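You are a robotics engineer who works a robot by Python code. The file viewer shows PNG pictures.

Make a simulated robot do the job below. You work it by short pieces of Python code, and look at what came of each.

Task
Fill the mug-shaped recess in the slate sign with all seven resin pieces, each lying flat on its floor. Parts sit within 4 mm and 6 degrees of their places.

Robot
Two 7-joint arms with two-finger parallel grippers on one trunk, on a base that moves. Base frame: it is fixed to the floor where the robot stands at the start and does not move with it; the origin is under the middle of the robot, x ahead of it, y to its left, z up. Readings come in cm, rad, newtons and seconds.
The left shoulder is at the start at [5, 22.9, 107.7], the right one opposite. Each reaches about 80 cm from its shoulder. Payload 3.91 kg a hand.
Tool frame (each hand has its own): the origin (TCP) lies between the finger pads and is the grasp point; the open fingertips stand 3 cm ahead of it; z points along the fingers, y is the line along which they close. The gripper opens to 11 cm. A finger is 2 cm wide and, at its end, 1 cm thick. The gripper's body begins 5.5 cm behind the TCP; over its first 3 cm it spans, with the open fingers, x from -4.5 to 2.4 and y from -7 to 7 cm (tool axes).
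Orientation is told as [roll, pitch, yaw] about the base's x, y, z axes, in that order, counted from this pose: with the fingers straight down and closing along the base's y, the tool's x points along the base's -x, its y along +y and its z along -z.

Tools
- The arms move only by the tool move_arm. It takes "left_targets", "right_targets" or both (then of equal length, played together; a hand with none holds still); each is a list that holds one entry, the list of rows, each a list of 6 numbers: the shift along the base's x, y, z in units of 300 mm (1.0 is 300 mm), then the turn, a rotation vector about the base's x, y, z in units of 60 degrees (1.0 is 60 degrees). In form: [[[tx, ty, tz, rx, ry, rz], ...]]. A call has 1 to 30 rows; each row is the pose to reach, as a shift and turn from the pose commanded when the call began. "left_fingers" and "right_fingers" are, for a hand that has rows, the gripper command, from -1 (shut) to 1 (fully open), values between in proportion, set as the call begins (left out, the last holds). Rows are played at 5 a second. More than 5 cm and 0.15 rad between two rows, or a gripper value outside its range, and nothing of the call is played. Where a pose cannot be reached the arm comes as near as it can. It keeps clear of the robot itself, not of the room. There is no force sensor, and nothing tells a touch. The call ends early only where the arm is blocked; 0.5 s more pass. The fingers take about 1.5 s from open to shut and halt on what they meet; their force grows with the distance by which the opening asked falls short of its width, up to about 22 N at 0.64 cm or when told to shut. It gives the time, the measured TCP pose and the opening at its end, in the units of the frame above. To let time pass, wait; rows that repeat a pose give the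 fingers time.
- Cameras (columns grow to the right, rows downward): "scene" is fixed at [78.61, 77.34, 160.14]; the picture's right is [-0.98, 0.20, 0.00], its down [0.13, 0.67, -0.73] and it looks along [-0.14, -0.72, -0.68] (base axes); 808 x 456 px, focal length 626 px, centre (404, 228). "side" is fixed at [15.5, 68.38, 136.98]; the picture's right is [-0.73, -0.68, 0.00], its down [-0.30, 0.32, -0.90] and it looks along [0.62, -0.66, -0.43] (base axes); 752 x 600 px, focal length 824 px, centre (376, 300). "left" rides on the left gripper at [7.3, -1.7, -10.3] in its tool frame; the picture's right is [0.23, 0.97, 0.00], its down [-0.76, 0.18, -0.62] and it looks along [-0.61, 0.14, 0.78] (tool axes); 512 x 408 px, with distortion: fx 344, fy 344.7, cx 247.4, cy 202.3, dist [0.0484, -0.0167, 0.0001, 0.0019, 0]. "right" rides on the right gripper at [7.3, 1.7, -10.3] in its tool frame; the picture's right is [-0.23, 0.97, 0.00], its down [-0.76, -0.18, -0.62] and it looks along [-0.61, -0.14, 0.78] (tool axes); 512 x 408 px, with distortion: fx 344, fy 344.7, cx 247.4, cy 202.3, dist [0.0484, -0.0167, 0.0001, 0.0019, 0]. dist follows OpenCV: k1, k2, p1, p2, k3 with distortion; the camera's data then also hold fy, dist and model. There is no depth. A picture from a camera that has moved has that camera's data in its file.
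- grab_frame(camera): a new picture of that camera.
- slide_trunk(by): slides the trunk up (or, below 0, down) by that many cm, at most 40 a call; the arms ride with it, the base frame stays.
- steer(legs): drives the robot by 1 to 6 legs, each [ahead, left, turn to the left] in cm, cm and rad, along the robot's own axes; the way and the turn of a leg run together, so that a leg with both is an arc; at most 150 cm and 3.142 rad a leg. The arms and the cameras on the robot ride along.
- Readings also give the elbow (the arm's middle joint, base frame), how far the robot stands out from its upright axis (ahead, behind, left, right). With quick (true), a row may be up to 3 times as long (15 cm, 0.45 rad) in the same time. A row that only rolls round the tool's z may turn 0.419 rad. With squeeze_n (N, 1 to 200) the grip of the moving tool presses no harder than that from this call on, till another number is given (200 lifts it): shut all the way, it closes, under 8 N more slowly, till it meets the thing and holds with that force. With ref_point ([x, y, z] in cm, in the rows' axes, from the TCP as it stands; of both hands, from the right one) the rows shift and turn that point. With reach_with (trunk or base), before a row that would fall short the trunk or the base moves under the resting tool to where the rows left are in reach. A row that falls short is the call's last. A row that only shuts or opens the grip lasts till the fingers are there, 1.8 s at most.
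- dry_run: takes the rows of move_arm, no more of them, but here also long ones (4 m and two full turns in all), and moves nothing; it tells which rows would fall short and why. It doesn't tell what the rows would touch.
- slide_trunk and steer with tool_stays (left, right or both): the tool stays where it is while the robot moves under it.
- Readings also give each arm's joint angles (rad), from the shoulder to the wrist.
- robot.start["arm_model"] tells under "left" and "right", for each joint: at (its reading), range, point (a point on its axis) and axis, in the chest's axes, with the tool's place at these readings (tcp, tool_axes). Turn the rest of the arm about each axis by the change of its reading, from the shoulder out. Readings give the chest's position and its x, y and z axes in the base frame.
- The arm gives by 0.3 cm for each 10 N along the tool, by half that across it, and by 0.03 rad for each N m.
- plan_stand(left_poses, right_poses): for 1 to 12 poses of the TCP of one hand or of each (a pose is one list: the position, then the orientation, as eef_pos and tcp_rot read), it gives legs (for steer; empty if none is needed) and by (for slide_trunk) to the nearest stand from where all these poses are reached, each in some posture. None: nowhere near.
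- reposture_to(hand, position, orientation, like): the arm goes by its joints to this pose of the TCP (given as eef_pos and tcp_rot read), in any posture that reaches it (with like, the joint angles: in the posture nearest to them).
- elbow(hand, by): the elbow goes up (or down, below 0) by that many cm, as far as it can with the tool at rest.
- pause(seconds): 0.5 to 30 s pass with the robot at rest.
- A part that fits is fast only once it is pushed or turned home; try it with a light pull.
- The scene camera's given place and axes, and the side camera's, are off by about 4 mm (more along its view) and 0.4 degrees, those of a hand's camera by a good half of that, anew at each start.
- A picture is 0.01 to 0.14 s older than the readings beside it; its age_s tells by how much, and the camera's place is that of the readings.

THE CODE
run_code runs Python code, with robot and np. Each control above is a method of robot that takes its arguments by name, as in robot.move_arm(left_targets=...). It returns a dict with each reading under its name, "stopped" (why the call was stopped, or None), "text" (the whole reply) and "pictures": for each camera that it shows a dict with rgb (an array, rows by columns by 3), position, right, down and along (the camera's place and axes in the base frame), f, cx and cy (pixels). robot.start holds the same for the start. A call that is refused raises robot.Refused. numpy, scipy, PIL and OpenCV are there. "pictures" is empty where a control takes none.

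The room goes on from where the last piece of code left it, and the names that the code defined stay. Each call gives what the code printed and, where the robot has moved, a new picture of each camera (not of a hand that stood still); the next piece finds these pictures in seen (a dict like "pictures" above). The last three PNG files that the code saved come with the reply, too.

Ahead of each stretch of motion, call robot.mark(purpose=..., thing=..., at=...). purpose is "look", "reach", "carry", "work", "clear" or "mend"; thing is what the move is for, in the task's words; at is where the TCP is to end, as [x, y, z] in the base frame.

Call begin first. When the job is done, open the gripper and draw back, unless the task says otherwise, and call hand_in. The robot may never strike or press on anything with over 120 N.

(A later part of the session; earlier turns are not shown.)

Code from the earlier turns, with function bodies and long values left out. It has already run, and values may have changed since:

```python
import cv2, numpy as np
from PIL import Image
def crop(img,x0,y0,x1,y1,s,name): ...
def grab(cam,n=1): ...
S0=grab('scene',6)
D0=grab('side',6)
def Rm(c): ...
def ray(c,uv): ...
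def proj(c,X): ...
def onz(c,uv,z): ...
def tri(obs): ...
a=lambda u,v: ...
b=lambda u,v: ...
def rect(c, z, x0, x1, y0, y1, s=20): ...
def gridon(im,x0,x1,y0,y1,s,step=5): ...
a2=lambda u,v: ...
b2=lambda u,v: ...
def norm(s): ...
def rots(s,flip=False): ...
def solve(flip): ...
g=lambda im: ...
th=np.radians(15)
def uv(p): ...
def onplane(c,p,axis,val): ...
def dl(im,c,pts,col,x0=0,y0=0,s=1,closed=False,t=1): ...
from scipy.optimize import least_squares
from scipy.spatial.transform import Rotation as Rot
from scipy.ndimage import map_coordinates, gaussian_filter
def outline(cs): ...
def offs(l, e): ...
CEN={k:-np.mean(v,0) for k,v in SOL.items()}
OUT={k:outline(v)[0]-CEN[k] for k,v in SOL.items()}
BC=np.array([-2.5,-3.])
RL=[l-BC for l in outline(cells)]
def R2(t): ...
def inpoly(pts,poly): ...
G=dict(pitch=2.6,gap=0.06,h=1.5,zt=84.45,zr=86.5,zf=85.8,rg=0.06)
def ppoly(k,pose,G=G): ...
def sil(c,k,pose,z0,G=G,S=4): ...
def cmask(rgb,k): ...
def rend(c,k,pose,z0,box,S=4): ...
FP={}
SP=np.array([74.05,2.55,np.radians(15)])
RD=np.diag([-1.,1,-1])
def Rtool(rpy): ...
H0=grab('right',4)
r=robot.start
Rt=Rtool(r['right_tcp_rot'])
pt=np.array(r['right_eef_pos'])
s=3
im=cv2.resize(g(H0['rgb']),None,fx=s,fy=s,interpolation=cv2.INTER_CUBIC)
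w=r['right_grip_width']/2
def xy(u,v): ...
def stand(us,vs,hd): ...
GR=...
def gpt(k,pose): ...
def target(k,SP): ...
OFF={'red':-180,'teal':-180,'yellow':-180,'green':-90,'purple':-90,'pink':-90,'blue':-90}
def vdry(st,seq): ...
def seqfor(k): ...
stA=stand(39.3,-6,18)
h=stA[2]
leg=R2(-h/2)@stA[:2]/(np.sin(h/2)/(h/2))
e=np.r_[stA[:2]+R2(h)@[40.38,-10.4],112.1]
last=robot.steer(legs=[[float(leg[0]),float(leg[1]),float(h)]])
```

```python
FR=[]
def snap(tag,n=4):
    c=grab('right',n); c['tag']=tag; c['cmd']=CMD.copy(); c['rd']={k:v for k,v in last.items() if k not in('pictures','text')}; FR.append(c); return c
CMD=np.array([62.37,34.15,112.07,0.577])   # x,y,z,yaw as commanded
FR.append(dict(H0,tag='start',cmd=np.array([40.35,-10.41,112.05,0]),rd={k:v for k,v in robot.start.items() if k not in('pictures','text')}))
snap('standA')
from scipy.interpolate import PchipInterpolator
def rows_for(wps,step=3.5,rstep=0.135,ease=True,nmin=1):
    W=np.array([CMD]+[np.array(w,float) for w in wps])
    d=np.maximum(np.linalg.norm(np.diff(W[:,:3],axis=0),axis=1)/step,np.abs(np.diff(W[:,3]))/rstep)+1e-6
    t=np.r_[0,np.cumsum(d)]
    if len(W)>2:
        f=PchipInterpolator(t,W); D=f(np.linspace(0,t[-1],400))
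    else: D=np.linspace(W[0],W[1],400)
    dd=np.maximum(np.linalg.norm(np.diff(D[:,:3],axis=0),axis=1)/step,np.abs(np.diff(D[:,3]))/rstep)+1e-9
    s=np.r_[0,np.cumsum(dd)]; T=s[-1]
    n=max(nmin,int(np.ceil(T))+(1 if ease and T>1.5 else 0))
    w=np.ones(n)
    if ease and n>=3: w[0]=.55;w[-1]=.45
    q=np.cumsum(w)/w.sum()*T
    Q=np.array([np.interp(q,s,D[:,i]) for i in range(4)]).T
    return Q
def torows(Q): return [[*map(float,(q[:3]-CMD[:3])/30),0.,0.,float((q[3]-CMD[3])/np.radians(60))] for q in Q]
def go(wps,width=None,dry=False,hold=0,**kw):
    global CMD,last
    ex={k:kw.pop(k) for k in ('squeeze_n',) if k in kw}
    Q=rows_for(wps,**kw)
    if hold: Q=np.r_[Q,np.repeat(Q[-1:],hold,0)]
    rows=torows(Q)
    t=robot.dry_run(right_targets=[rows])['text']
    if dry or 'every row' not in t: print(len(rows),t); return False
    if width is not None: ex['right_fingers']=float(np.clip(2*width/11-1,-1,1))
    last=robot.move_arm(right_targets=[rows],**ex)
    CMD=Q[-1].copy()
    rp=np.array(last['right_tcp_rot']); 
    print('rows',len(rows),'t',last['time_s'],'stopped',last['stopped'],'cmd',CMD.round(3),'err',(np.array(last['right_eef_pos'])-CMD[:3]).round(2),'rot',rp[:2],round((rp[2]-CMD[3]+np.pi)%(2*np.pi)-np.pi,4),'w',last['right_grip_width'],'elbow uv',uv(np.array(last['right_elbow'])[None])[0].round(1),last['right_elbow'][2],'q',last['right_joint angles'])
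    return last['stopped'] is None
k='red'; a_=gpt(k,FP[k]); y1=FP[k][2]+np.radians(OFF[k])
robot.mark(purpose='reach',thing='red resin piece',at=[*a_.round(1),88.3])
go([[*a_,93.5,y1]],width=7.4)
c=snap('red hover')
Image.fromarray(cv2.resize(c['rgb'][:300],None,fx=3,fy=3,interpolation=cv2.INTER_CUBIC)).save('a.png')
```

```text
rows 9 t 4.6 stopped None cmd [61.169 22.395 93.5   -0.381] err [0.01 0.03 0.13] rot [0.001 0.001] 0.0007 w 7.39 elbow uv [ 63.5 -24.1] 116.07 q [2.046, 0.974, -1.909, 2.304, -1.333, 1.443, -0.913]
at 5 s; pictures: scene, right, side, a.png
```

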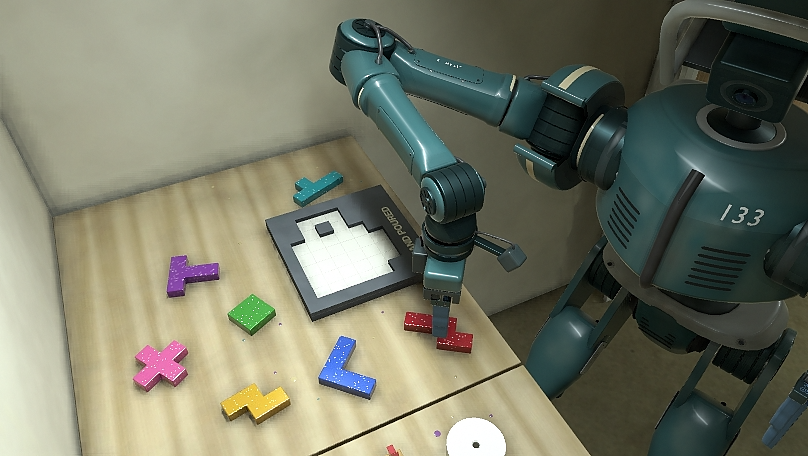

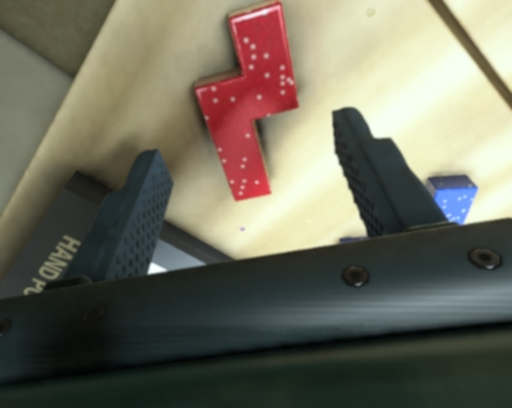

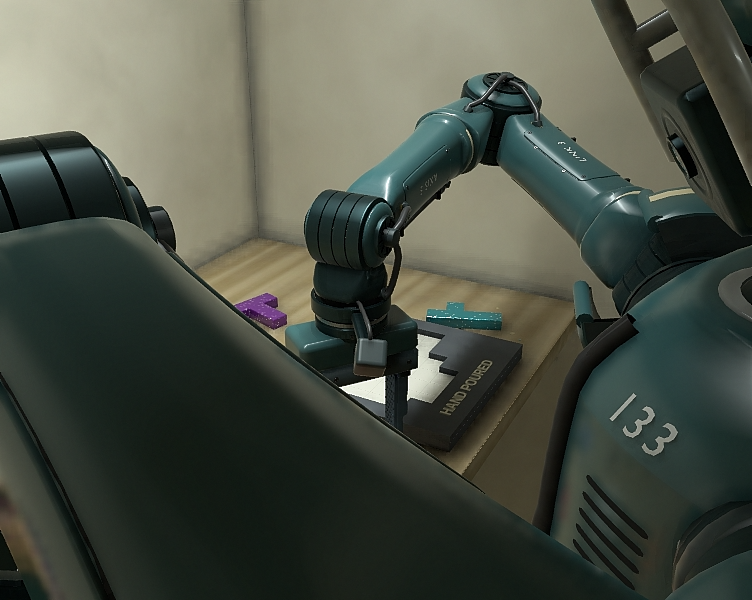

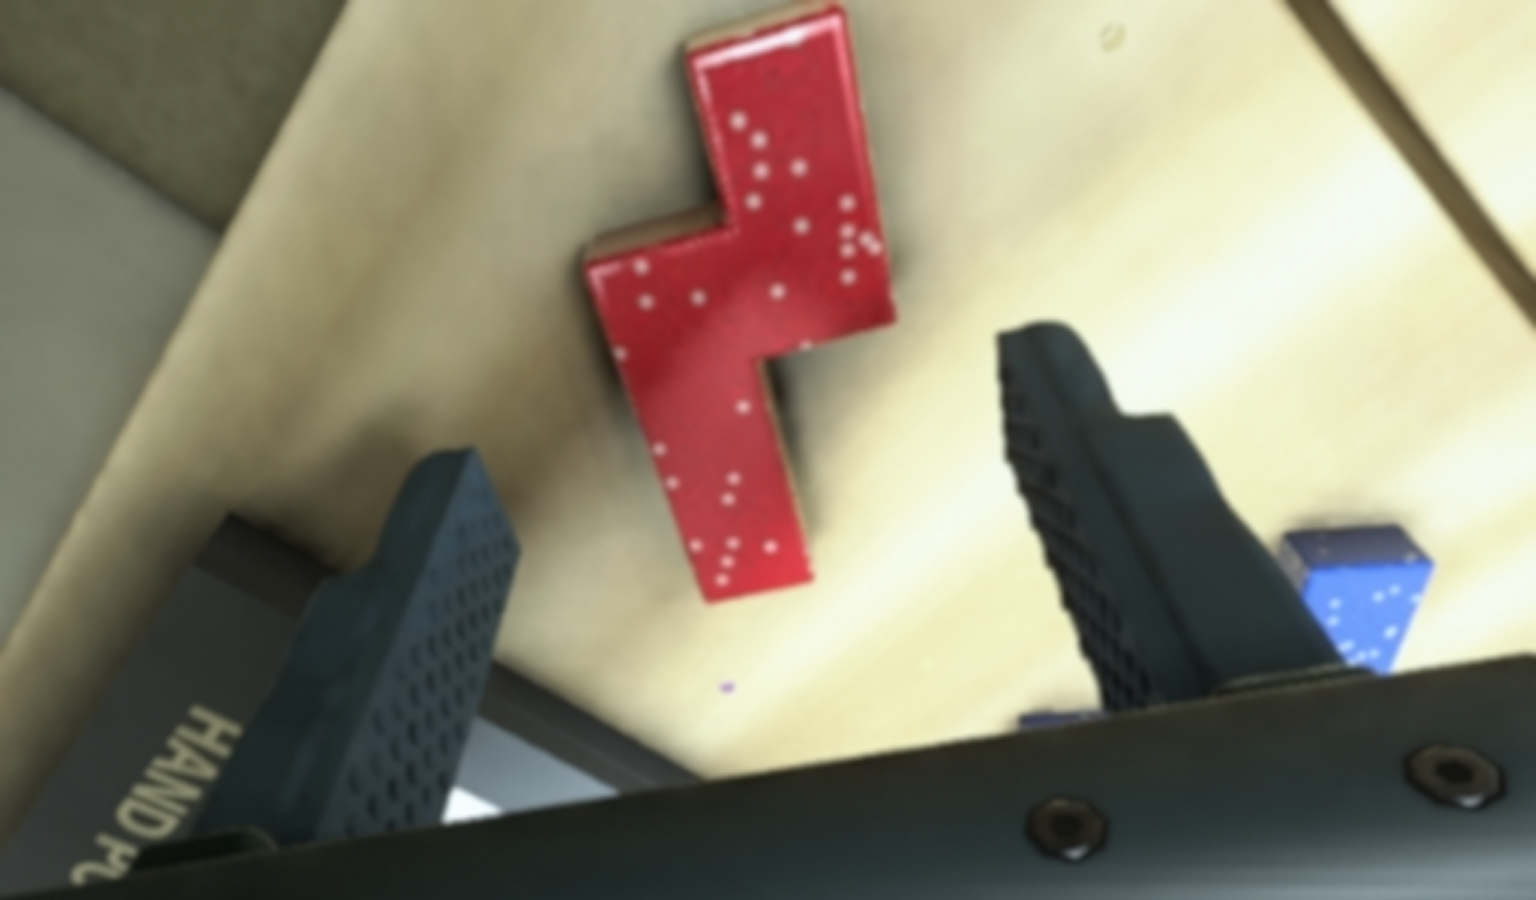

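```python
for c in FR:
    rd=c['rd'];Rt=Rtool(rd['right_tcp_rot']);pt=np.array(rd['right_eef_pos'])
    print(c['tag'],(Rt.T@(c['position']-pt)).round(2),(Rm(c)@Rt).round(4).ravel(), (Rtool([0,0,c['cmd'][3]]).T@(c['position']-c['cmd'][:3])).round(2))
al=np.array([-.607,-.139,.782]);ri=np.array([-.226,.974,0]);
RC0=Rm(dict(right=ri,down=np.cross(al,ri),along=al)); PC0=np.array([7.3,1.7,-10.3])
HE=np.zeros(6)
def toolcam(c,he=None):
    he=HE if he is None else he
    R=Rot.from_rotvec(he[3:]).as_matrix()@RC0
    return dict(c,position=PC0+he[:3],right=R[0],down=R[1],along=R[2])
def worldcam(c,he=None,d=np.zeros(6)):
    t=toolcam(c,he); Rt=Rot.from_rotvec(d[3:]).as_matrix()@Rtool([0,0,c['cmd'][3]]); R=Rm(t)@Rt.T
    return dict(c,position=c['cmd'][:3]+d[:3]+Rt@t['position'],right=R[0],down=R[1],along=R[2])
def feat(c):
    if 'F' not in c:
        f=(c['rgb'].astype(np.float32)/255)**c.get('gam',1.0)
        c['F']=[gaussian_filter(f[...,i],.5) for i in range(3)]
    return c['F']
def meas(c,p,n,R=4,t=None):
    # p,n: Nx2 ; returns offset along n and strength
    F=feat(c); s=np.arange(-R-2,R+2.01,.25); tn=np.c_[-n[:,1],n[:,0]]
    pr=0
    for dt in(-1.5,0,1.5):
        q=p[:,None]+s[None,:,None]*n[:,None]+dt*tn[:,None]
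        pr=pr+np.stack([map_coordinates(f,[q[...,1],q[...,0]],order=3,mode='nearest',prefilter=False) for f in F],-1)/3
    gr=np.linalg.norm(pr[:,4:]-pr[:,:-4],axis=2); ss=s[2:-2]
    wgt=np.exp(-.5*(ss/(R*1.0))**2)*(np.abs(ss)<=R)
    ismax=np.zeros_like(gr,bool); ismax[:,1:-1]=(gr[:,1:-1]>=gr[:,2:])&(gr[:,1:-1]>=gr[:,:-2])
    i=np.clip(np.argmax(gr*wgt*ismax,1),2,len(ss)-3); j=np.arange(len(p))
    y0,y1,y2=gr[j,i-2],gr[j,i],gr[j,i+2]
    o=ss[i]+np.clip(.5*(y0-y2)/(y0-2*y1+y2-1e-9),-1,1)*.5
    return o,y1*ismax[j,i]*(np.abs(ss[i])<=R)
def fingerpts(w):
    P_=[];T_=[]
    for sg in(1,-1):
        for x in np.linspace(-.8,.8,7): P_.append([x,sg*w/2,3]);T_.append([1,0,0])
        for z in np.linspace(0,2.8,8): P_.append([-1,sg*w/2,z]);T_.append([0,0,1])
        for y in np.linspace(.15,.35,3): P_.append([1,sg*(w/2+y),3]);T_.append([0,1,0])
    return np.array(P_),np.array(T_,float)
def normals(cam,X,T):
    p=proj(cam,X); d=proj(cam,X+.05*T)-p; d/=np.linalg.norm(d,axis=1,keepdims=True); return p,np.c_[d[:,1],-d[:,0]]
he=np.zeros(6)
for it in range(4):
    obs=[]
    for c in FR:
        X,T=fingerpts(c['rd']['right_grip_width']); p,n=normals(toolcam(c,he),X,T); o,s_=meas(c,p,n,R=6 if it<2 else 3); ok=s_>.015
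        obs.append((c,X[ok],(p+o[:,None]*n)[ok],n[ok]))
    f=lambda he:np.concatenate([((proj(toolcam(c,he),X)-q)*n).sum(1)/.5 for c,X,q,n in obs]+[he[:3]/.2,he[3:]/.004])
    r=least_squares(f,he,loss='soft_l1'); he=r.x
print(he.round(4),np.std(r.fun[:-6])*.5)
HE=he
c=FR[-1]; s=3
im=cv2.resize(c['rgb'][:300],None,fx=s,fy=s,interpolation=cv2.INTER_CUBIC); w=c['rd']['right_grip_width']/2
for sg in(1,-1):
    dl(im,toolcam(c),np.array([[1,sg*w,-3],[1,sg*w,3],[-1,sg*w,3],[-1,sg*w,-3]]),(255,0,0),s=s)
    dl(im,toolcam(c),np.array([[1,sg*w,3],[1,sg*(w+1),3],[1,sg*(w+1),0]]),(255,255,0),s=s)
p=ppoly('red',FP['red']); dl(im,worldcam(c),np.c_[p,np.full(len(p),85.95)],(0,255,255),s=s,closed=True)
Image.fromarray(im).save('a.png')
```

```text
start [  7.34   1.74 -10.07] [-0.2265  0.974  -0.0039 -0.7612 -0.1795 -0.6232 -0.6077 -0.1382  0.7821] [  7.3    1.76 -10.2 ]
standA [  7.22   1.56 -10.26] [-2.261e-01  9.741e-01  5.000e-04 -7.634e-01 -1.768e-01 -6.213e-01
 -6.051e-01 -1.408e-01  7.836e-01] [  7.23   1.57 -10.26]
red hover [  7.16   1.69 -10.19] [-0.2271  0.9739  0.0014 -0.7624 -0.1769 -0.6224 -0.6059 -0.1424  0.7827] [  7.16   1.71 -10.33]
[-0.2669 -0.0432  0.0384 -0.0243 -0.      0.0031] 0.5251365183559352
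at 5 s; pictures: a.png
```

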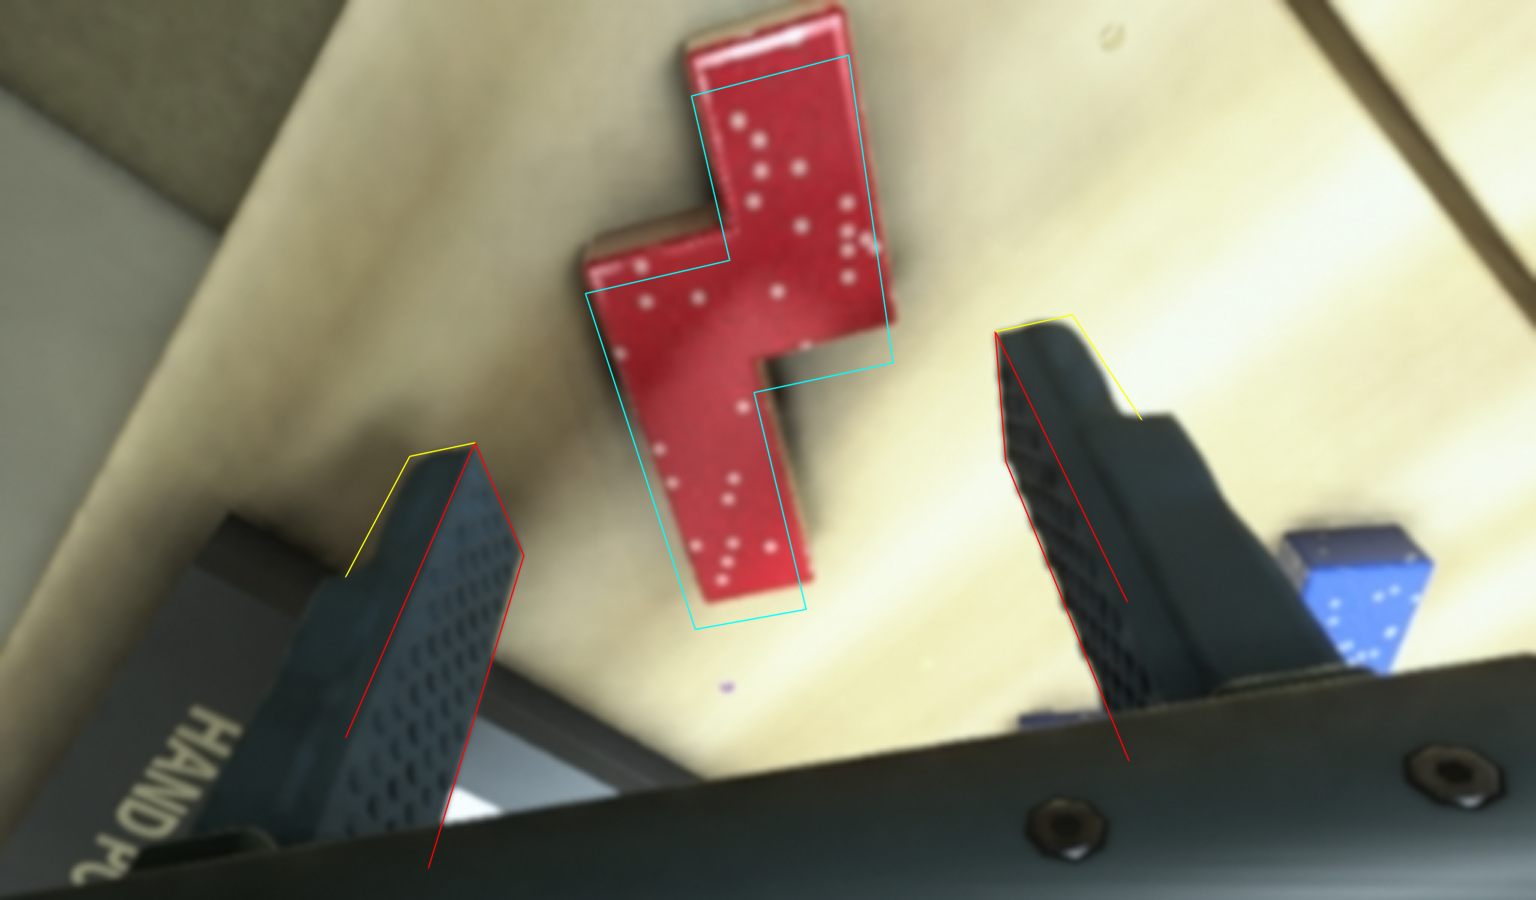

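```python
HE=np.zeros(6)
# parameter store: name -> [value, prior mean, prior sigma]
PS={}
def addp(n,v,s): v=np.atleast_1d(np.array(v,float)); PS[n]=[v.copy(),v.copy(),np.broadcast_to(np.array(s,float),v.shape).copy()]
addp('he',np.zeros(6),[.18]*3+[.004]*3)
addp('scene',np.zeros(6),[.45]*3+[.007]*3);addp('side',np.zeros(6),[.45]*3+[.007]*3)
for n,v,s_ in (('pitch',2.6,.05),('gap',.06,.08),('h',1.5,.15),('zt',84.45,1),('hs',2.0,.2),('dep',.7,.2),('rg',.06,.1),('fil',.1,.1),('ins',.05,.1),('bh',0,.5),('bf',0,.3),('fw',1,.05),('fz',3,.03),('fo',0,.02)): addp(n,v,s_)
addp('sign',[73.95,2.3,np.radians(15)],[1,1,.05]); addp('so',[9.9,12.3,11.6,11.6],.6)
for k in FP: addp(k+'0',FP[k],[1,1,.1])
def V(): return {k:(v[0] if len(v[0])>1 else v[0][0]) for k,v in PS.items()}
def camof(c,v):
    if c['tag'].startswith(('scene','side')):
        d=v['scene' if c['tag'].startswith('scene') else 'side']; R=Rot.from_rotvec(d[3:]).as_matrix()@Rm(c)
        return dict(c,position=c['position']+d[:3],right=R[0],down=R[1],along=R[2])
    return worldcam(c,v['he'],v['d:'+c['tag']])
def regframe(c,objs):
    c['objs']=objs
    if not c['tag'].startswith(('scene','side')):
        rd=c['rd']; rp=np.array(rd['right_tcp_rot']); Rc=Rtool([0,0,c['cmd'][3]])
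        d1=np.r_[np.array(rd['right_eef_pos'])-c['cmd'][:3],Rot.from_matrix(Rtool(rp)@Rc.T).as_rotvec()]
        Rt2=Rm(c).T@RC0; d2=np.r_[c['position']-Rt2@PC0-c['cmd'][:3],Rot.from_matrix(Rt2@Rc.T).as_rotvec()]
        c['d1'],c['d2']=d1,d2
        addp('d:'+c['tag'],(d1+d2)/2*[.6,.6,.6,.7,.7,.7],[.05]*3+[.0013]*3)
def esamp(loop,dens,trim):
    A=[];N=[]
    for i in range(len(loop)):
        p,q=loop[i],loop[(i+1)%len(loop)]; L=np.linalg.norm(q-p); d=(q-p)/L
        for t in np.linspace(trim,L-trim,max(2,int(round(L*dens)))): A.append(p+t*d);N.append([d[1],-d[0]])
    return np.array(A),np.array(N)
# object = (kind, piece, posename); pose with 3 numbers lies on table ('0') or recess floor; 6 numbers: x,y,th,z,rx,ry in the tool-aligned frame
def objT(o,v,c):
    kind,k,pn=o; p=v[pn]
    Rz=Rot.from_euler('z',p[2]).as_matrix()
    if kind=='table': return Rz,np.r_[p[:2],v['zt']]
    if kind=='sign': return Rz,np.r_[p[:2],v['zt']+v['hs']]
    if kind=='floor': return Rz,np.r_[p[:2],v['zt']+v['hs']-v['dep']]
    if kind=='held':
        d=v['d:'+c['tag']]; Rh=Rot.from_rotvec(d[3:]).as_matrix()@Rot.from_euler('z',c['cmd'][3]).as_matrix()
        return Rh@Rot.from_rotvec([p[4],p[5],0]).as_matrix()@Rz, c['cmd'][:3]+d[:3]+Rh@[p[0],p[1],p[3]]
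def pts3(e,v,c,cam):
    o=e['o'];A,N,ty=e['A'],e['N'],e['ty']
    if o[0]=='finger':
        d=v['d:'+c['tag']];Rt=Rot.from_rotvec(d[3:]).as_matrix()@Rtool([0,0,c['cmd'][3]])
        X=A*[v['fw'],1,1]; X=X+np.c_[0*X[:,0],np.sign(X[:,1])*v['fo'],(X[:,2]>2.99)*(v['fz']-3)]
        return X@Rt.T+c['cmd'][:3]+d[:3],N@Rt.T
    R,t=objT(o,v,c); T=np.c_[-N[:,1],N[:,0],0*N[:,0]]
    if o[0]=='sign':
        if ty in('rim','rfloor'): X=np.c_[A*v['pitch']+v['rg']*N,np.full(len(A),0 if ty=='rim' else -v['dep'])]
        elif ty=='grid': X=np.c_[A*v['pitch'],np.full(len(A),-v['dep'])]
        else:
            so=v['so']; X=np.c_[np.where(A[:,0]>0,A[:,0]*so[0],A[:,0]*so[1]),np.where(A[:,1]>0,A[:,1]*so[2],A[:,1]*so[3]),np.full(len(A),0 if ty=='otop' else -v['hs'])]
    else:
        X=np.c_[A*v['pitch']-v['gap']*N,np.full(len(A),0 if ty=='bot' else v['h'])]
        N3=np.c_[N,0*N[:,0]]
        if ty=='far':
            w=R.T@(cam['position']-t)-X; a_=np.arctan2(-(w*N3).sum(1),w[:,2]); r_=v['fil']
            X=X+r_*(N3*(np.cos(a_)-1)[:,None]+np.outer(np.sin(a_)-1,[0,0,1]))
        elif ty=='near': X=X-v['ins']*N3
    return X@R.T+t,T@R.T
def occl(X,cam,c,v,skip=None):
    occ=np.zeros(len(X),bool)
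    for o in c['objs']:
        R,t=objT(o,v,c); Xl=(X-t)@R; Cl=R.T@(cam['position']-t); D=Cl-Xl
        z0,z1=(-v['hs'],0) if o[0]=='sign' else (0,v['h'])
        for z in np.linspace(z0+.04,z1-.02,9):
            s=(z-Xl[:,2])/D[:,2]; Q=(Xl+s[:,None]*D)[:,:2]
            if o[0]=='sign':
                so=v['so']; ins=(Q[:,0]<so[0]-.05)&(Q[:,0]>-so[1]+.05)&(Q[:,1]<so[2]-.05)&(Q[:,1]>-so[3]+.05)
                if z>-v['dep']-.01:
                    ins&=~(inpoly(Q,offs(RL[0]*v['pitch'],v['rg']+.03))&~inpoly(Q,offs(RL[1]*v['pitch'],v['rg']+.03)))
            else: ins=inpoly(Q,offs(OUT[o[1]]*v['pitch'],-v['gap']+(-.12 if o==skip else .2)))
            occ|=ins&(s>0)
    return occ
def gmask(c):
    if 'gm' not in c:
        m=np.zeros(c['rgb'].shape[:2],np.uint8)
        if 'dist' in c:
            cv2.fillPoly(m,[np.array([(0,297),(130,277),(260,255),(400,233),(512,215),(512,408),(0,408)])],1)
            w=c['rd']['right_grip_width']/2; tc=toolcam(c,np.zeros(6))
            for sg in(1,-1):
                for (za,zb,t_) in((3,0,1.),(.7,-2,1.6),(-2,-5,1.9)):
                    B_=np.array([[x,sg*y,z] for x in(-1.05,1.05) for y in(w,w+t_) for z in(za,zb)])
                    cv2.fillConvexPoly(m,cv2.convexHull(proj(tc,B_).round().astype(np.int32)),1)
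            m=cv2.dilate(m,np.ones((11,11),np.uint8))
        m[:4]=1;m[-4:]=1;m[:,:4]=1;m[:,-4:]=1
        for p in c.get('block',[]): cv2.fillPoly(m,[np.array(p)],1)
        c['gm']=m
    return c['gm']
def getedges(c,v,R=4,only=None):
    cam=camof(c,v); E=[]; hand='dist' in c
    for o in c['objs']:
        if only and o[2] not in only: continue
        if o[0]=='sign':
            A,N=[np.concatenate(x) for x in zip(*[esamp(l,5 if hand else 3,.16) for l in RL])]
            A2,N2=esamp(np.array([[1,-1],[1,1],[-1,1],[-1,-1.]]),10,.06)
            c_=[('rim',A,N),('rfloor',A,N),('otop',A2,N2),('obot',A2,N2)]
        else:
            A,N=esamp(OUT[o[1]],5 if hand else 3,.18); c_=[('far',A,N),('near',A,N),('bot',A,N)]
        R_,t=objT(o,v,c)
        for ty,A,N in c_:
            e=dict(o=o,A=A,N=N,ty=ty); X,T=pts3(e,v,c,cam)
            front=((X-cam['position'])@cam['along'])>2
            n3=np.c_[N,0*N[:,0]]@R_.T*(-1 if ty in('rim','rfloor') else 1); facing=((cam['position']-X)*n3).sum(1)>0
            p,n=normals(cam,X,T); hh={'rim':v['dep'],'rfloor':v['dep'],'otop':v['hs'],'obot':v['hs']}.get(ty,v['h'])
            sep=np.abs(((proj(cam,X+[0,0,hh])-p)*n).sum(1))
            ms=5 if hand else 3
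            if ty=='far': ok=~facing
            elif ty in('rim','otop'): ok=~facing|(sep>ms)
            else: ok=facing&(sep>ms)
            m=gmask(c); inb=(p[:,0]>0)&(p[:,1]>0)&(p[:,0]<m.shape[1]-1)&(p[:,1]<m.shape[0]-1)&front
            cs=((X-cam['position'])@cam['along'])/np.linalg.norm(X-cam['position'],axis=1); ok&=inb&(cs>.65)
            ok[ok]=m[p[ok,1].round().astype(int),p[ok,0].round().astype(int)]==0
            if ok.any(): ok[ok]=~occl(X[ok]+.03*n3[ok],cam,c,v,o)
            if not ok.any(): continue
            off,st=meas(c,p[ok],n[ok],R); q=p[ok]+off[:,None]*n[ok]; F=sum(feat(c))
            sg=np.sign(map_coordinates(F,(q-2*n[ok])[:,::-1].T,order=1)-map_coordinates(F,(q+2*n[ok])[:,::-1].T,order=1))
            g_=st>.018
            if g_.any(): E.append(dict(o=o,A=A[ok][g_],N=N[ok][g_],ty=ty,q=q[g_],n=n[ok][g_],sg=sg[g_],sig={'bot':1.2,'near':.8,'obot':1.2}.get(ty,.5)))
    if hand and not only and not any(o[0]=='held' for o in c['objs']):
        A,N=fingerpts(c['rd']['right_grip_width']); e=dict(o=('finger',0,'he'),A=A,N=N,ty='f'); X,T=pts3(e,v,c,cam); p,n=normals(cam,X,T); off,st=meas(c,p,n,R); q=p+off[:,None]*n; F=sum(feat(c))
        sg=np.sign(map_coordinates(F,(q-2*n)[:,::-1].T,order=1)-map_coordinates(F,(q+2*n)[:,::-1].T,order=1)); g_=st>.03
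        E.append(dict(e,A=A[g_],N=N[g_],q=q[g_],n=n[g_],sg=sg[g_],sig=1.0))
    return E
def fres(c,v):
    cam=camof(c,v); b=v['bh' if 'dist' in c else 'bf']
    if not c['E']: return np.zeros(0)
    X=np.concatenate([pts3(e,v,c,cam)[0] for e in c['E']]); cat=lambda k:np.concatenate([e[k] for e in c['E']])
    return (((proj(cam,X)-cat('q'))*cat('n')).sum(1)+b*cat('sg'))/np.concatenate([np.full(len(e['q']),e['sig']) for e in c['E']])
def bundle(frames,names=None,Rs=(6,4,3),only=None,nit=4,infl=2.5):
    for R in Rs:
        v=V()
        for c in frames: c['E']=getedges(c,v,R,only)
        if names is None:
            nm=[n for n in PS if not n.startswith('d:') and (n in GLOB or any(n==o[2] for c in frames for o in c['objs']))]+['d:'+c['tag'] for c in frames if 'dist' in c]
        else: nm=names
        idx=[(n,i) for n in nm for i in range(len(PS[n][0]))]
        for it in range(nit):
            v=V(); Hs=np.diag([1/PS[n][2][i]**2 for n,i in idx]); gs=np.array([(PS[n][0][i]-PS[n][1][i])/PS[n][2][i]**2 for n,i in idx])
            for c in frames:
                r0=fres(c,v); c['res']=r0
                if not len(r0): continue
                use=[j for j,(n,i) in enumerate(idx) if n=='d:'+c['tag'] or any(n==e['o'][2] for e in c['E']) or (n in GLOB and not (n in('scene','side') and not c['tag'].startswith(n)))]
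                J=np.zeros((len(r0),len(use)))
                for a_,j in enumerate(use):
                    n,i=idx[j]; v2=dict(v); x=PS[n][0].copy(); x[i]+=1e-5; v2[n]=x if len(x)>1 else x[0]; J[:,a_]=(fres(c,v2)-r0)/1e-5
                w=1/(1+(r0/(R*.6))**2)/infl**2
                Hs[np.ix_(use,use)]+=J.T@(J*w[:,None]); gs[use]+=J.T@(w*r0)
            dx=-np.linalg.solve(Hs,gs)
            for (n,i),d in zip(idx,dx): PS[n][0][i]+=d
    sd=np.sqrt(np.diag(np.linalg.inv(Hs))); SD={}
    for (n,i),s_ in zip(idx,sd): SD.setdefault(n,[]).append(s_)
    return SD
GLOB=['he','scene','side','pitch','gap','h','zt','hs','dep','rg','fil','ins','bh','bf','fw','fz','fo','so']
def show(c,name,s=3,box=None,gam=False):
    v=V();cam=camof(c,v); box=box or (0,0,512,300); x0,y0,x1,y1=box
    im=cv2.resize((g(c['rgb']) if gam else c['rgb'])[y0:y1,x0:x1],None,fx=s,fy=s,interpolation=cv2.INTER_CUBIC)
    for e in c['E']:
        for p in proj(cam,pts3(e,v,c,cam)[0]): cv2.circle(im,tuple((((p-[x0,y0]+.5)*s-.5)*16).round().astype(int)),24,(0,255,255),-1,cv2.LINE_AA,4)
        for p in e['q']: cv2.circle(im,tuple((((p-[x0,y0]+.5)*s-.5)*16).round().astype(int)),14,(255,0,255),-1,cv2.LINE_AA,4)
    Image.fromarray(im).save(name)
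def rep(SD,names=None):
    for n in names or SD:
        if n in SD: print(n,PS[n][0].round(3),'+-',np.round(SD[n],3))
SIGN=('sign',None,'sign'); ALL0=[SIGN]+[('table',k,k+'0') for k in FP]
S0['tag']='scene0';D0['tag']='side0'
PS['scene'][0][:3]=[0,.4,0];PS['side'][0][:3]=[0,-.4,0]
for c in [S0,D0]+FR: regframe(c,ALL0)
import time;t0=time.time()
SD=bundle([S0,D0],Rs=(5,3,2))
SD=bundle([S0,D0]+FR,Rs=(8,5,3,2.5)); rep(SD); print(time.time()-t0,[(c['tag'],len(c['res']),np.median(np.abs(c['res'])).round(2)) for c in [S0,D0]+FR])
show(FR[-1],'a.png');show(FR[1],'b.png');show(S0,'c.png',4,(120,160,490,430))
```

```text
he [ 0.     0.042  0.125 -0.003  0.001  0.002] +- [0.046 0.042 0.069 0.002 0.003 0.002]
scene [-0.179  0.109  0.065  0.002 -0.001  0.006] +- [0.284 0.197 0.298 0.003 0.003 0.002]
side [-0.249  0.021 -0.31  -0.005 -0.001  0.   ] +- [0.193 0.203 0.215 0.002 0.003 0.002]
pitch [2.618] +- [0.012]
gap [0.066] +- [0.017]
h [1.44] +- [0.053]
zt [84.519] +- [0.123]
hs [2.088] +- [0.052]
dep [0.782] +- [0.046]
rg [0.029] +- [0.028]
fil [0.029] +- [0.076]
ins [0.036] +- [0.034]
bh [0.129] +- [0.15]
bf [0.032] +- [0.079]
fw [0.963] +- [0.021]
fz [2.996] +- [0.03]
fo [0.009] +- [0.018]
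sign [73.79   2.472  0.263] +- [0.108 0.106 0.003]
so [ 9.907 12.304 11.592 11.651] +- [0.057 0.046 0.051 0.067]
pink0 [101.913  20.491   0.821] +- [0.167 0.131 0.013]
purple0 [ 9.9147e+01  3.3140e+00 -2.2000e-02] +- [0.172 0.154 0.017]
green0 [89.156 13.536 -0.852] +- [0.135 0.111 0.019]
yellow0 [88.941 29.196 -1.115] +- [0.13  0.094 0.014]
blue0 [76.493 26.24   1.034] +- [0.094 0.07  0.008]
red0 [61.74  22.063  2.786] +- [0.063 0.056 0.005]
teal0 [ 76.833 -14.806   0.624] +- [0.147 0.166 0.018]
d:start [-0.004  0.035 -0.008  0.     0.001 -0.   ] +- [0.048 0.049 0.048 0.001 0.001 0.001]
d:standA [ 0.06  -0.045  0.014 -0.001 -0.001 -0.   ] +- [0.045 0.045 0.047 0.001 0.001 0.001]
d:red hover [ 0.039 -0.007  0.036  0.     0.001 -0.   ] +- [0.044 0.044 0.046 0.001 0.001 0.001]
7.549561023712158 [('scene0', 470, np.float64(0.13)), ('side0', 561, np.float64(0.17)), ('start', 78, np.float64(0.27)), ('standA', 200, np.float64(0.22)), ('red hover', 107, np.float64(0.48))]
at 5 s; pictures: a.png, b.png, c.png
```

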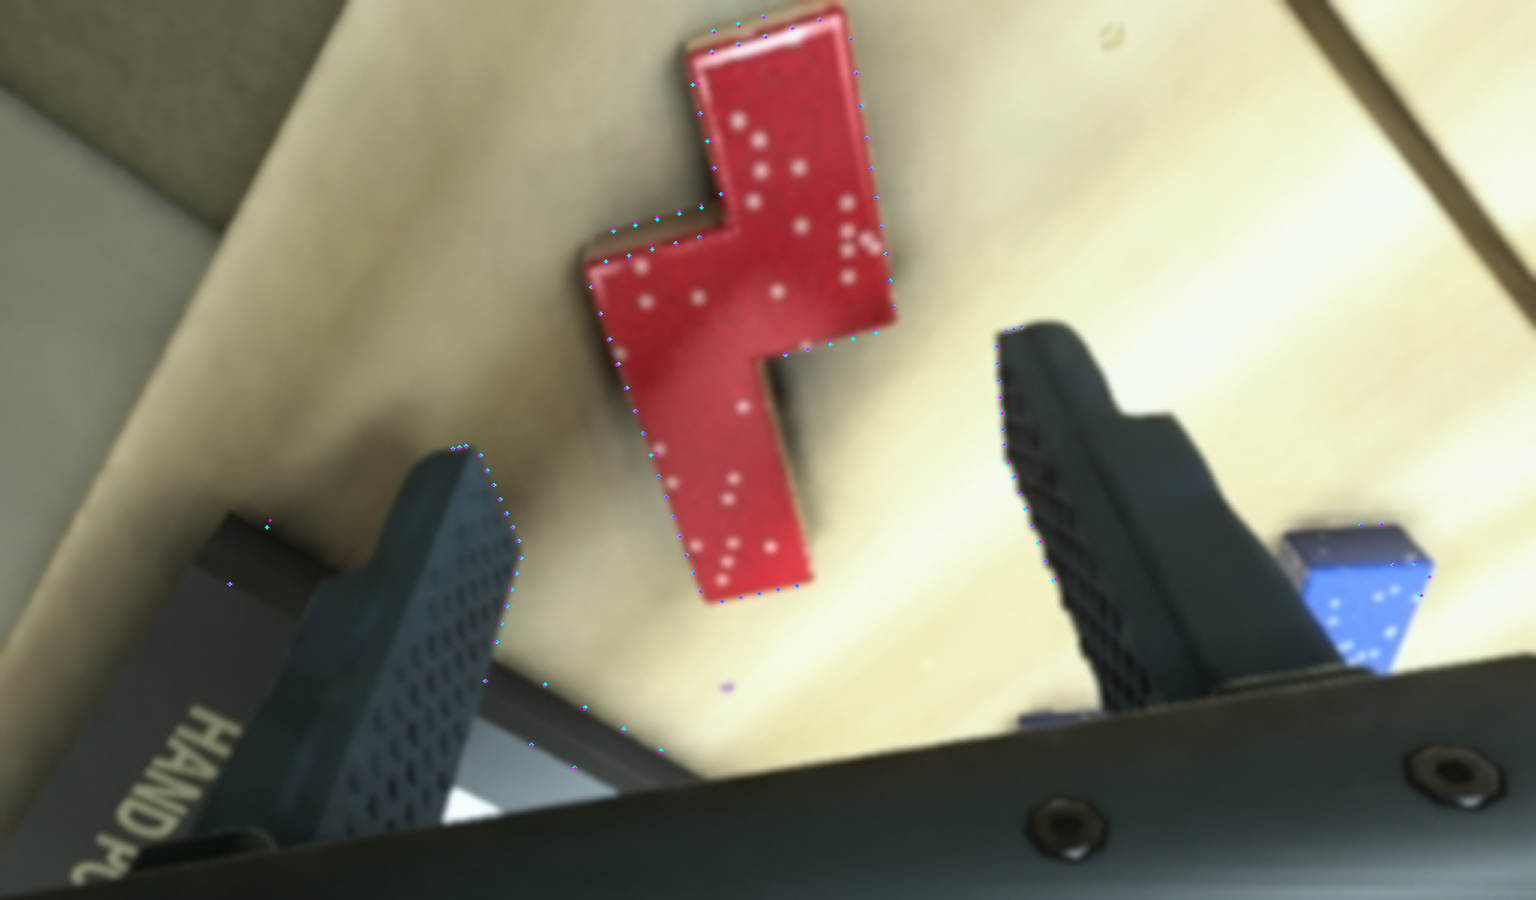

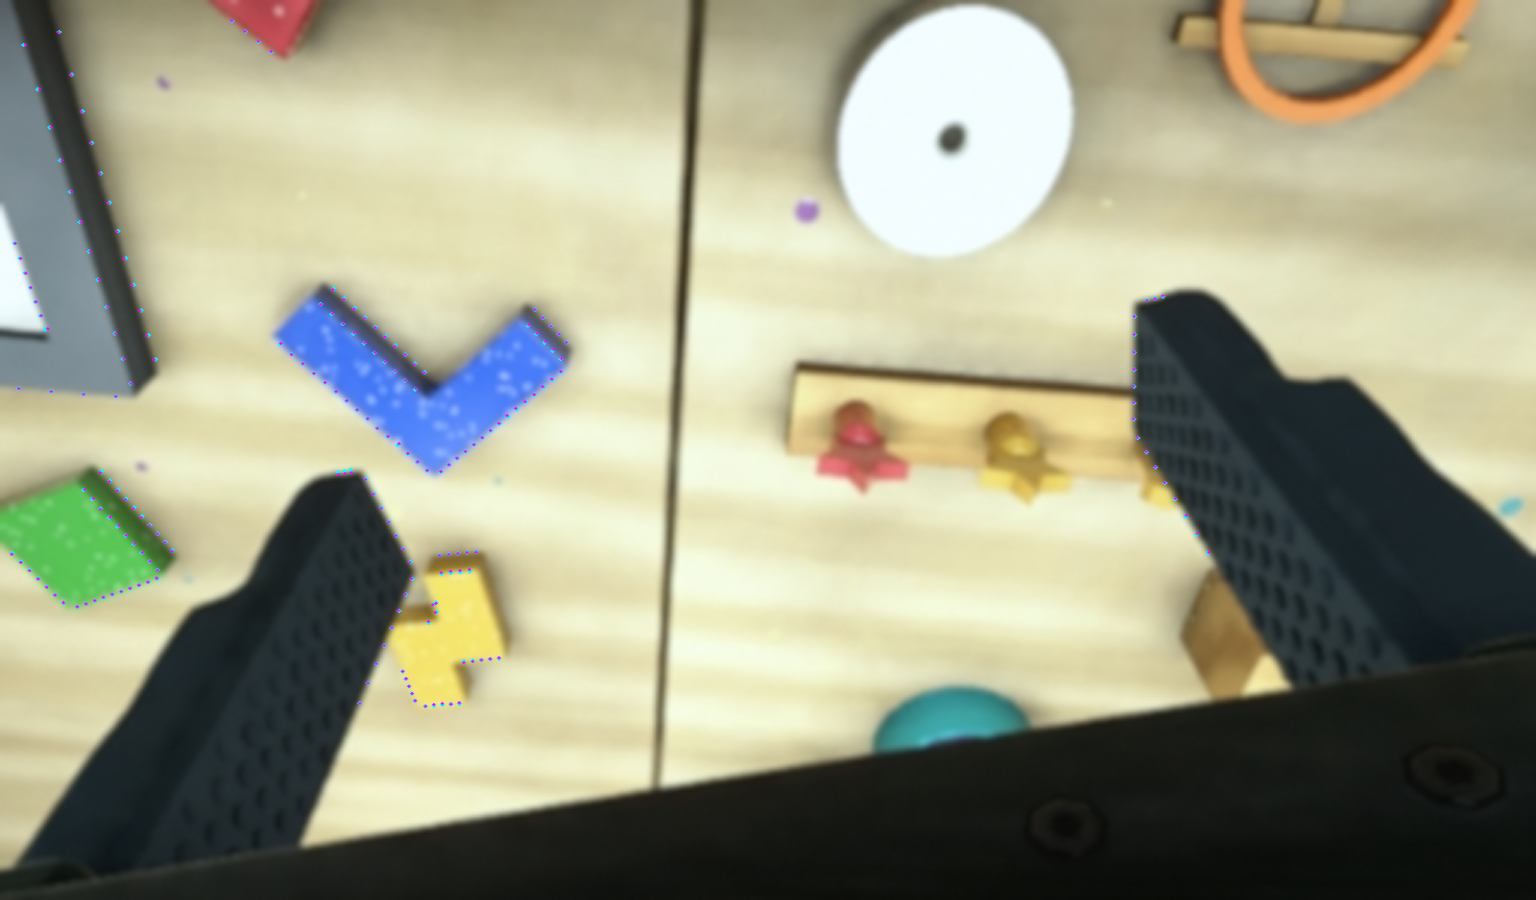

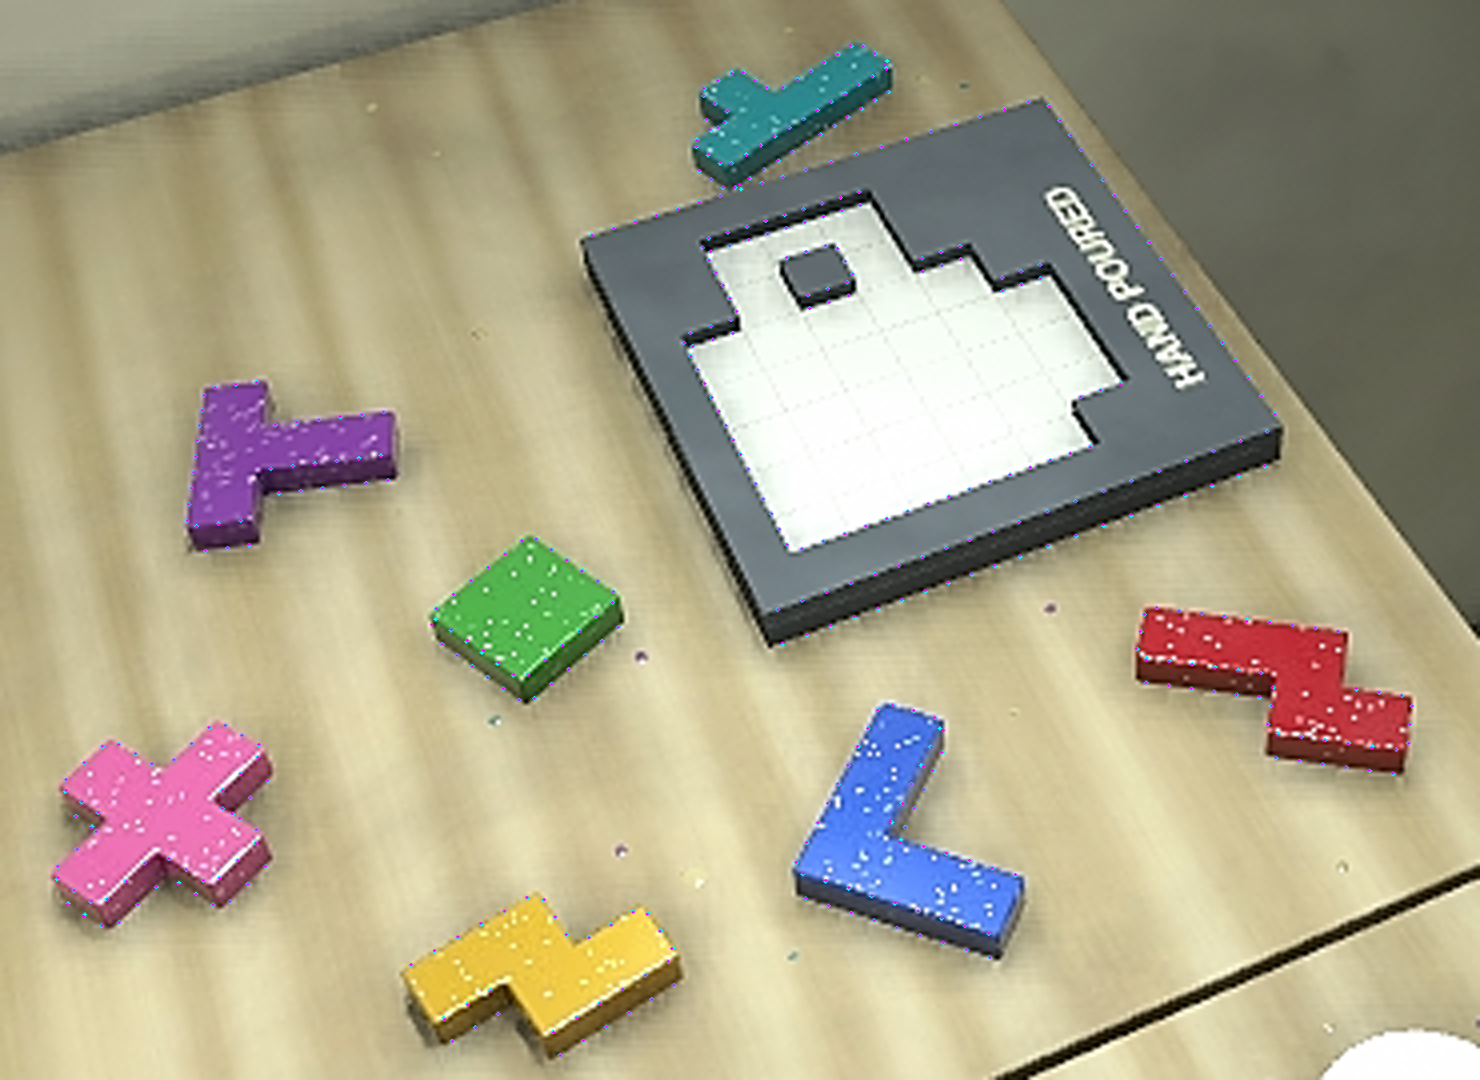

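```python
def sync():
    v=V(); G.update(pitch=v['pitch'],gap=v['gap'],h=v['h'],zt=v['zt'],zr=v['zt']+v['hs'],zf=v['zt']+v['hs']-v['dep']); return v
v=sync(); k='red'; a_=gpt(k,v['red0']); y1=v['red0'][2]+np.radians(OFF[k])
robot.mark(purpose='reach',thing='red resin piece',at=[*a_.round(1),88.0])
go([[*a_,90.5,y1],[*a_,88.0,y1]],step=2.2)
c=snap('red down'); regframe(c,ALL0)
SD=bundle([S0,D0]+FR,Rs=(4,3,2.5)); rep(SD,GLOB+['sign','red0','d:red down']); v=sync(); print(gpt(k,v['red0']),CMD)
show(c,'a.png')
```

```text
rows 4 t 5.9 stopped None cmd [60.85  22.673 88.    -0.356] err [0.26 0.09 0.02] rot [-0.002 -0.001] -0.0003 w 7.39 elbow uv [ 64.7 -23. ] 114.19 q [1.93, 0.944, -2.002, 2.32, -1.508, 1.333, -0.885]
he [-0.005  0.031  0.12  -0.004  0.001  0.001] +- [0.043 0.039 0.068 0.002 0.002 0.002]
scene [-0.192  0.141  0.057  0.002 -0.001  0.006] +- [0.281 0.193 0.296 0.002 0.003 0.002]
side [-0.276  0.04  -0.307 -0.005 -0.001  0.001] +- [0.188 0.198 0.208 0.002 0.003 0.002]
pitch [2.619] +- [0.011]
gap [0.061] +- [0.014]
h [1.43] +- [0.051]
zt [84.501] +- [0.106]
hs [2.097] +- [0.051]
dep [0.789] +- [0.047]
rg [0.027] +- [0.027]
fil [0.024] +- [0.072]
ins [0.056] +- [0.027]
bh [0.173] +- [0.134]
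bf [0.047] +- [0.078]
fw [0.964] +- [0.02]
fz [2.996] +- [0.03]
fo [0.009] +- [0.017]
so [ 9.907 12.305 11.591 11.652] +- [0.057 0.045 0.05  0.067]
sign [73.784  2.497  0.264] +- [0.092 0.097 0.003]
red0 [61.731 22.086  2.787] +- [0.052 0.044 0.004]
d:red down [ 0.123  0.036 -0.032 -0.001 -0.    -0.   ] +- [0.038 0.036 0.043 0.001 0.001 0.001]
[60.83893948 22.69550399] [60.84982422 22.67293092 88.         -0.35572537]
at 6 s; pictures: scene, right, side, a.png
```

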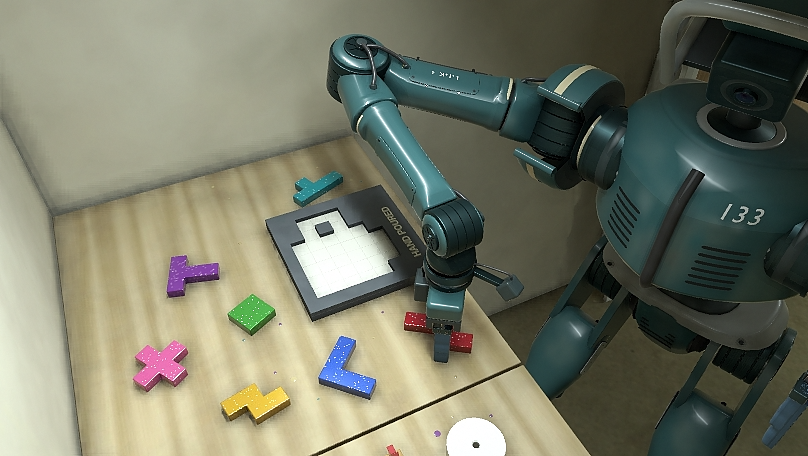

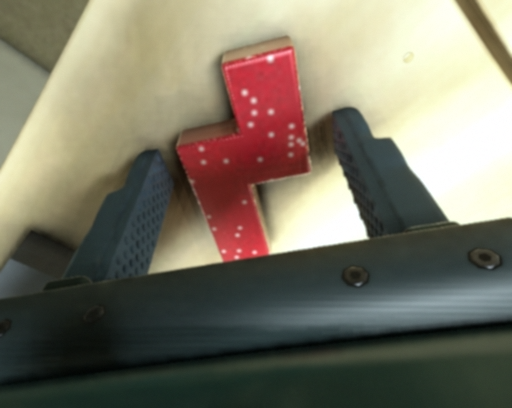

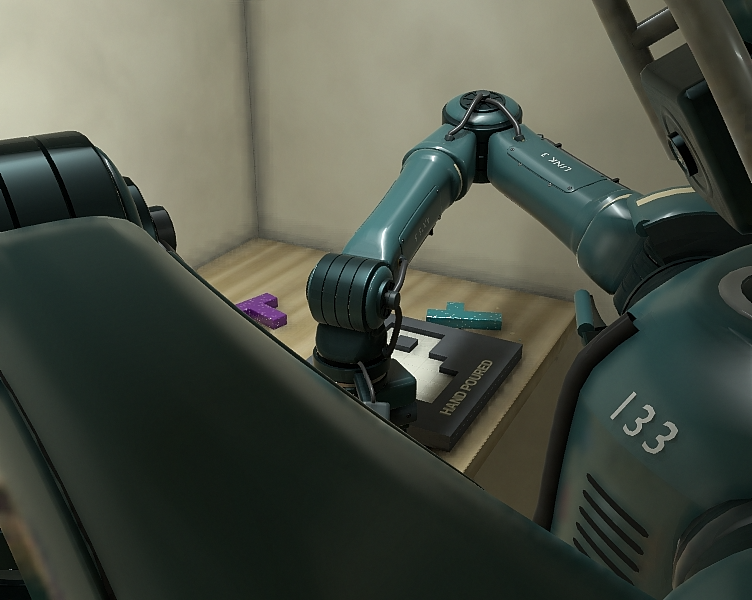

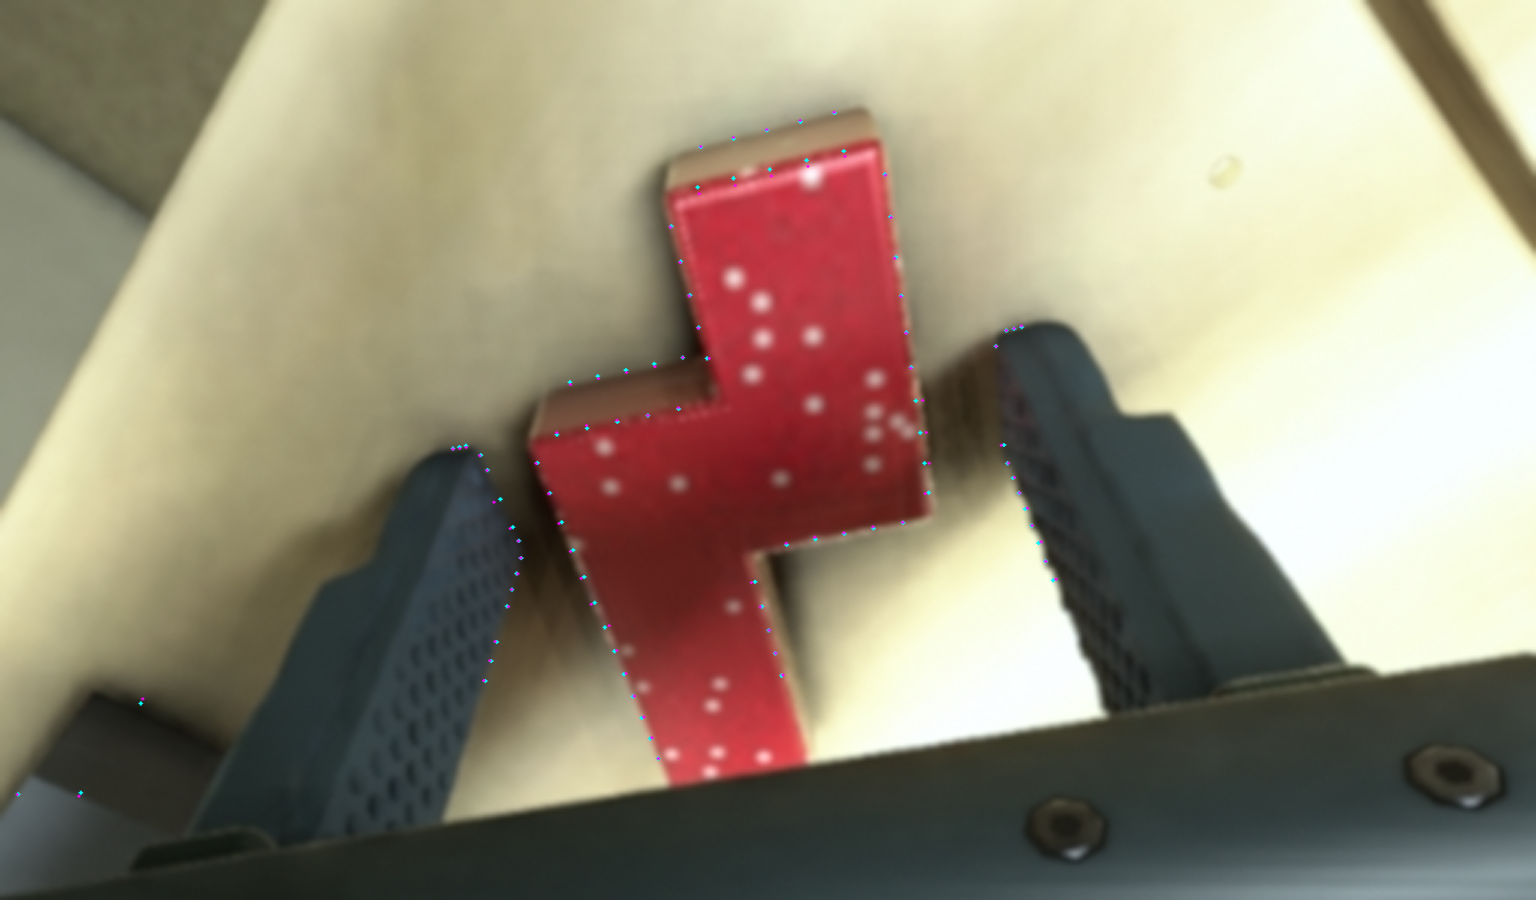

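```python
def grip(width,n=1,**kw):
    global last
    last=robot.move_arm(right_targets=[[[0.]*6]*n],right_fingers=float(np.clip(2*width/11-1,-1,1)),**kw)
    print('grip t',last['time_s'],last['stopped'],'w',last['right_grip_width'],'err',(np.array(last['right_eef_pos'])-CMD[:3]).round(2))
grip(0)
def heldinit(k,name,tablepose,cmd,dz=None):
    v=V(); d=R2(-cmd[3])@(tablepose[:2]-cmd[:2]); addp(name,[d[0],d[1],tablepose[2]-cmd[3],v['zt']-cmd[2],0,0],[.3,.3,.05,.1,.02,.02])
c=snap('red shut'); v=V()
heldinit('red','redH',v['red0'],CMD+np.r_[v['d:red down'][:3],0])
regframe(c,[o for o in ALL0 if o[1]!='red']+[('held','red','redH')])
print(PS['redH'][0].round(3)); SD=bundle([c],names=['redH'],Rs=(5,3,2.5)); rep(SD); show(c,'a.png')
```

```text
grip t 7.0 None w 5.06 err [0.26 0.09 0.02]
[ 0.927 -0.319  3.143 -3.467  0.     0.   ]
redH [ 0.928 -0.34   3.142 -3.508  0.     0.013] +- [0.046 0.026 0.005 0.063 0.016 0.015]
at 7 s; pictures: scene, right, side, a.png
```

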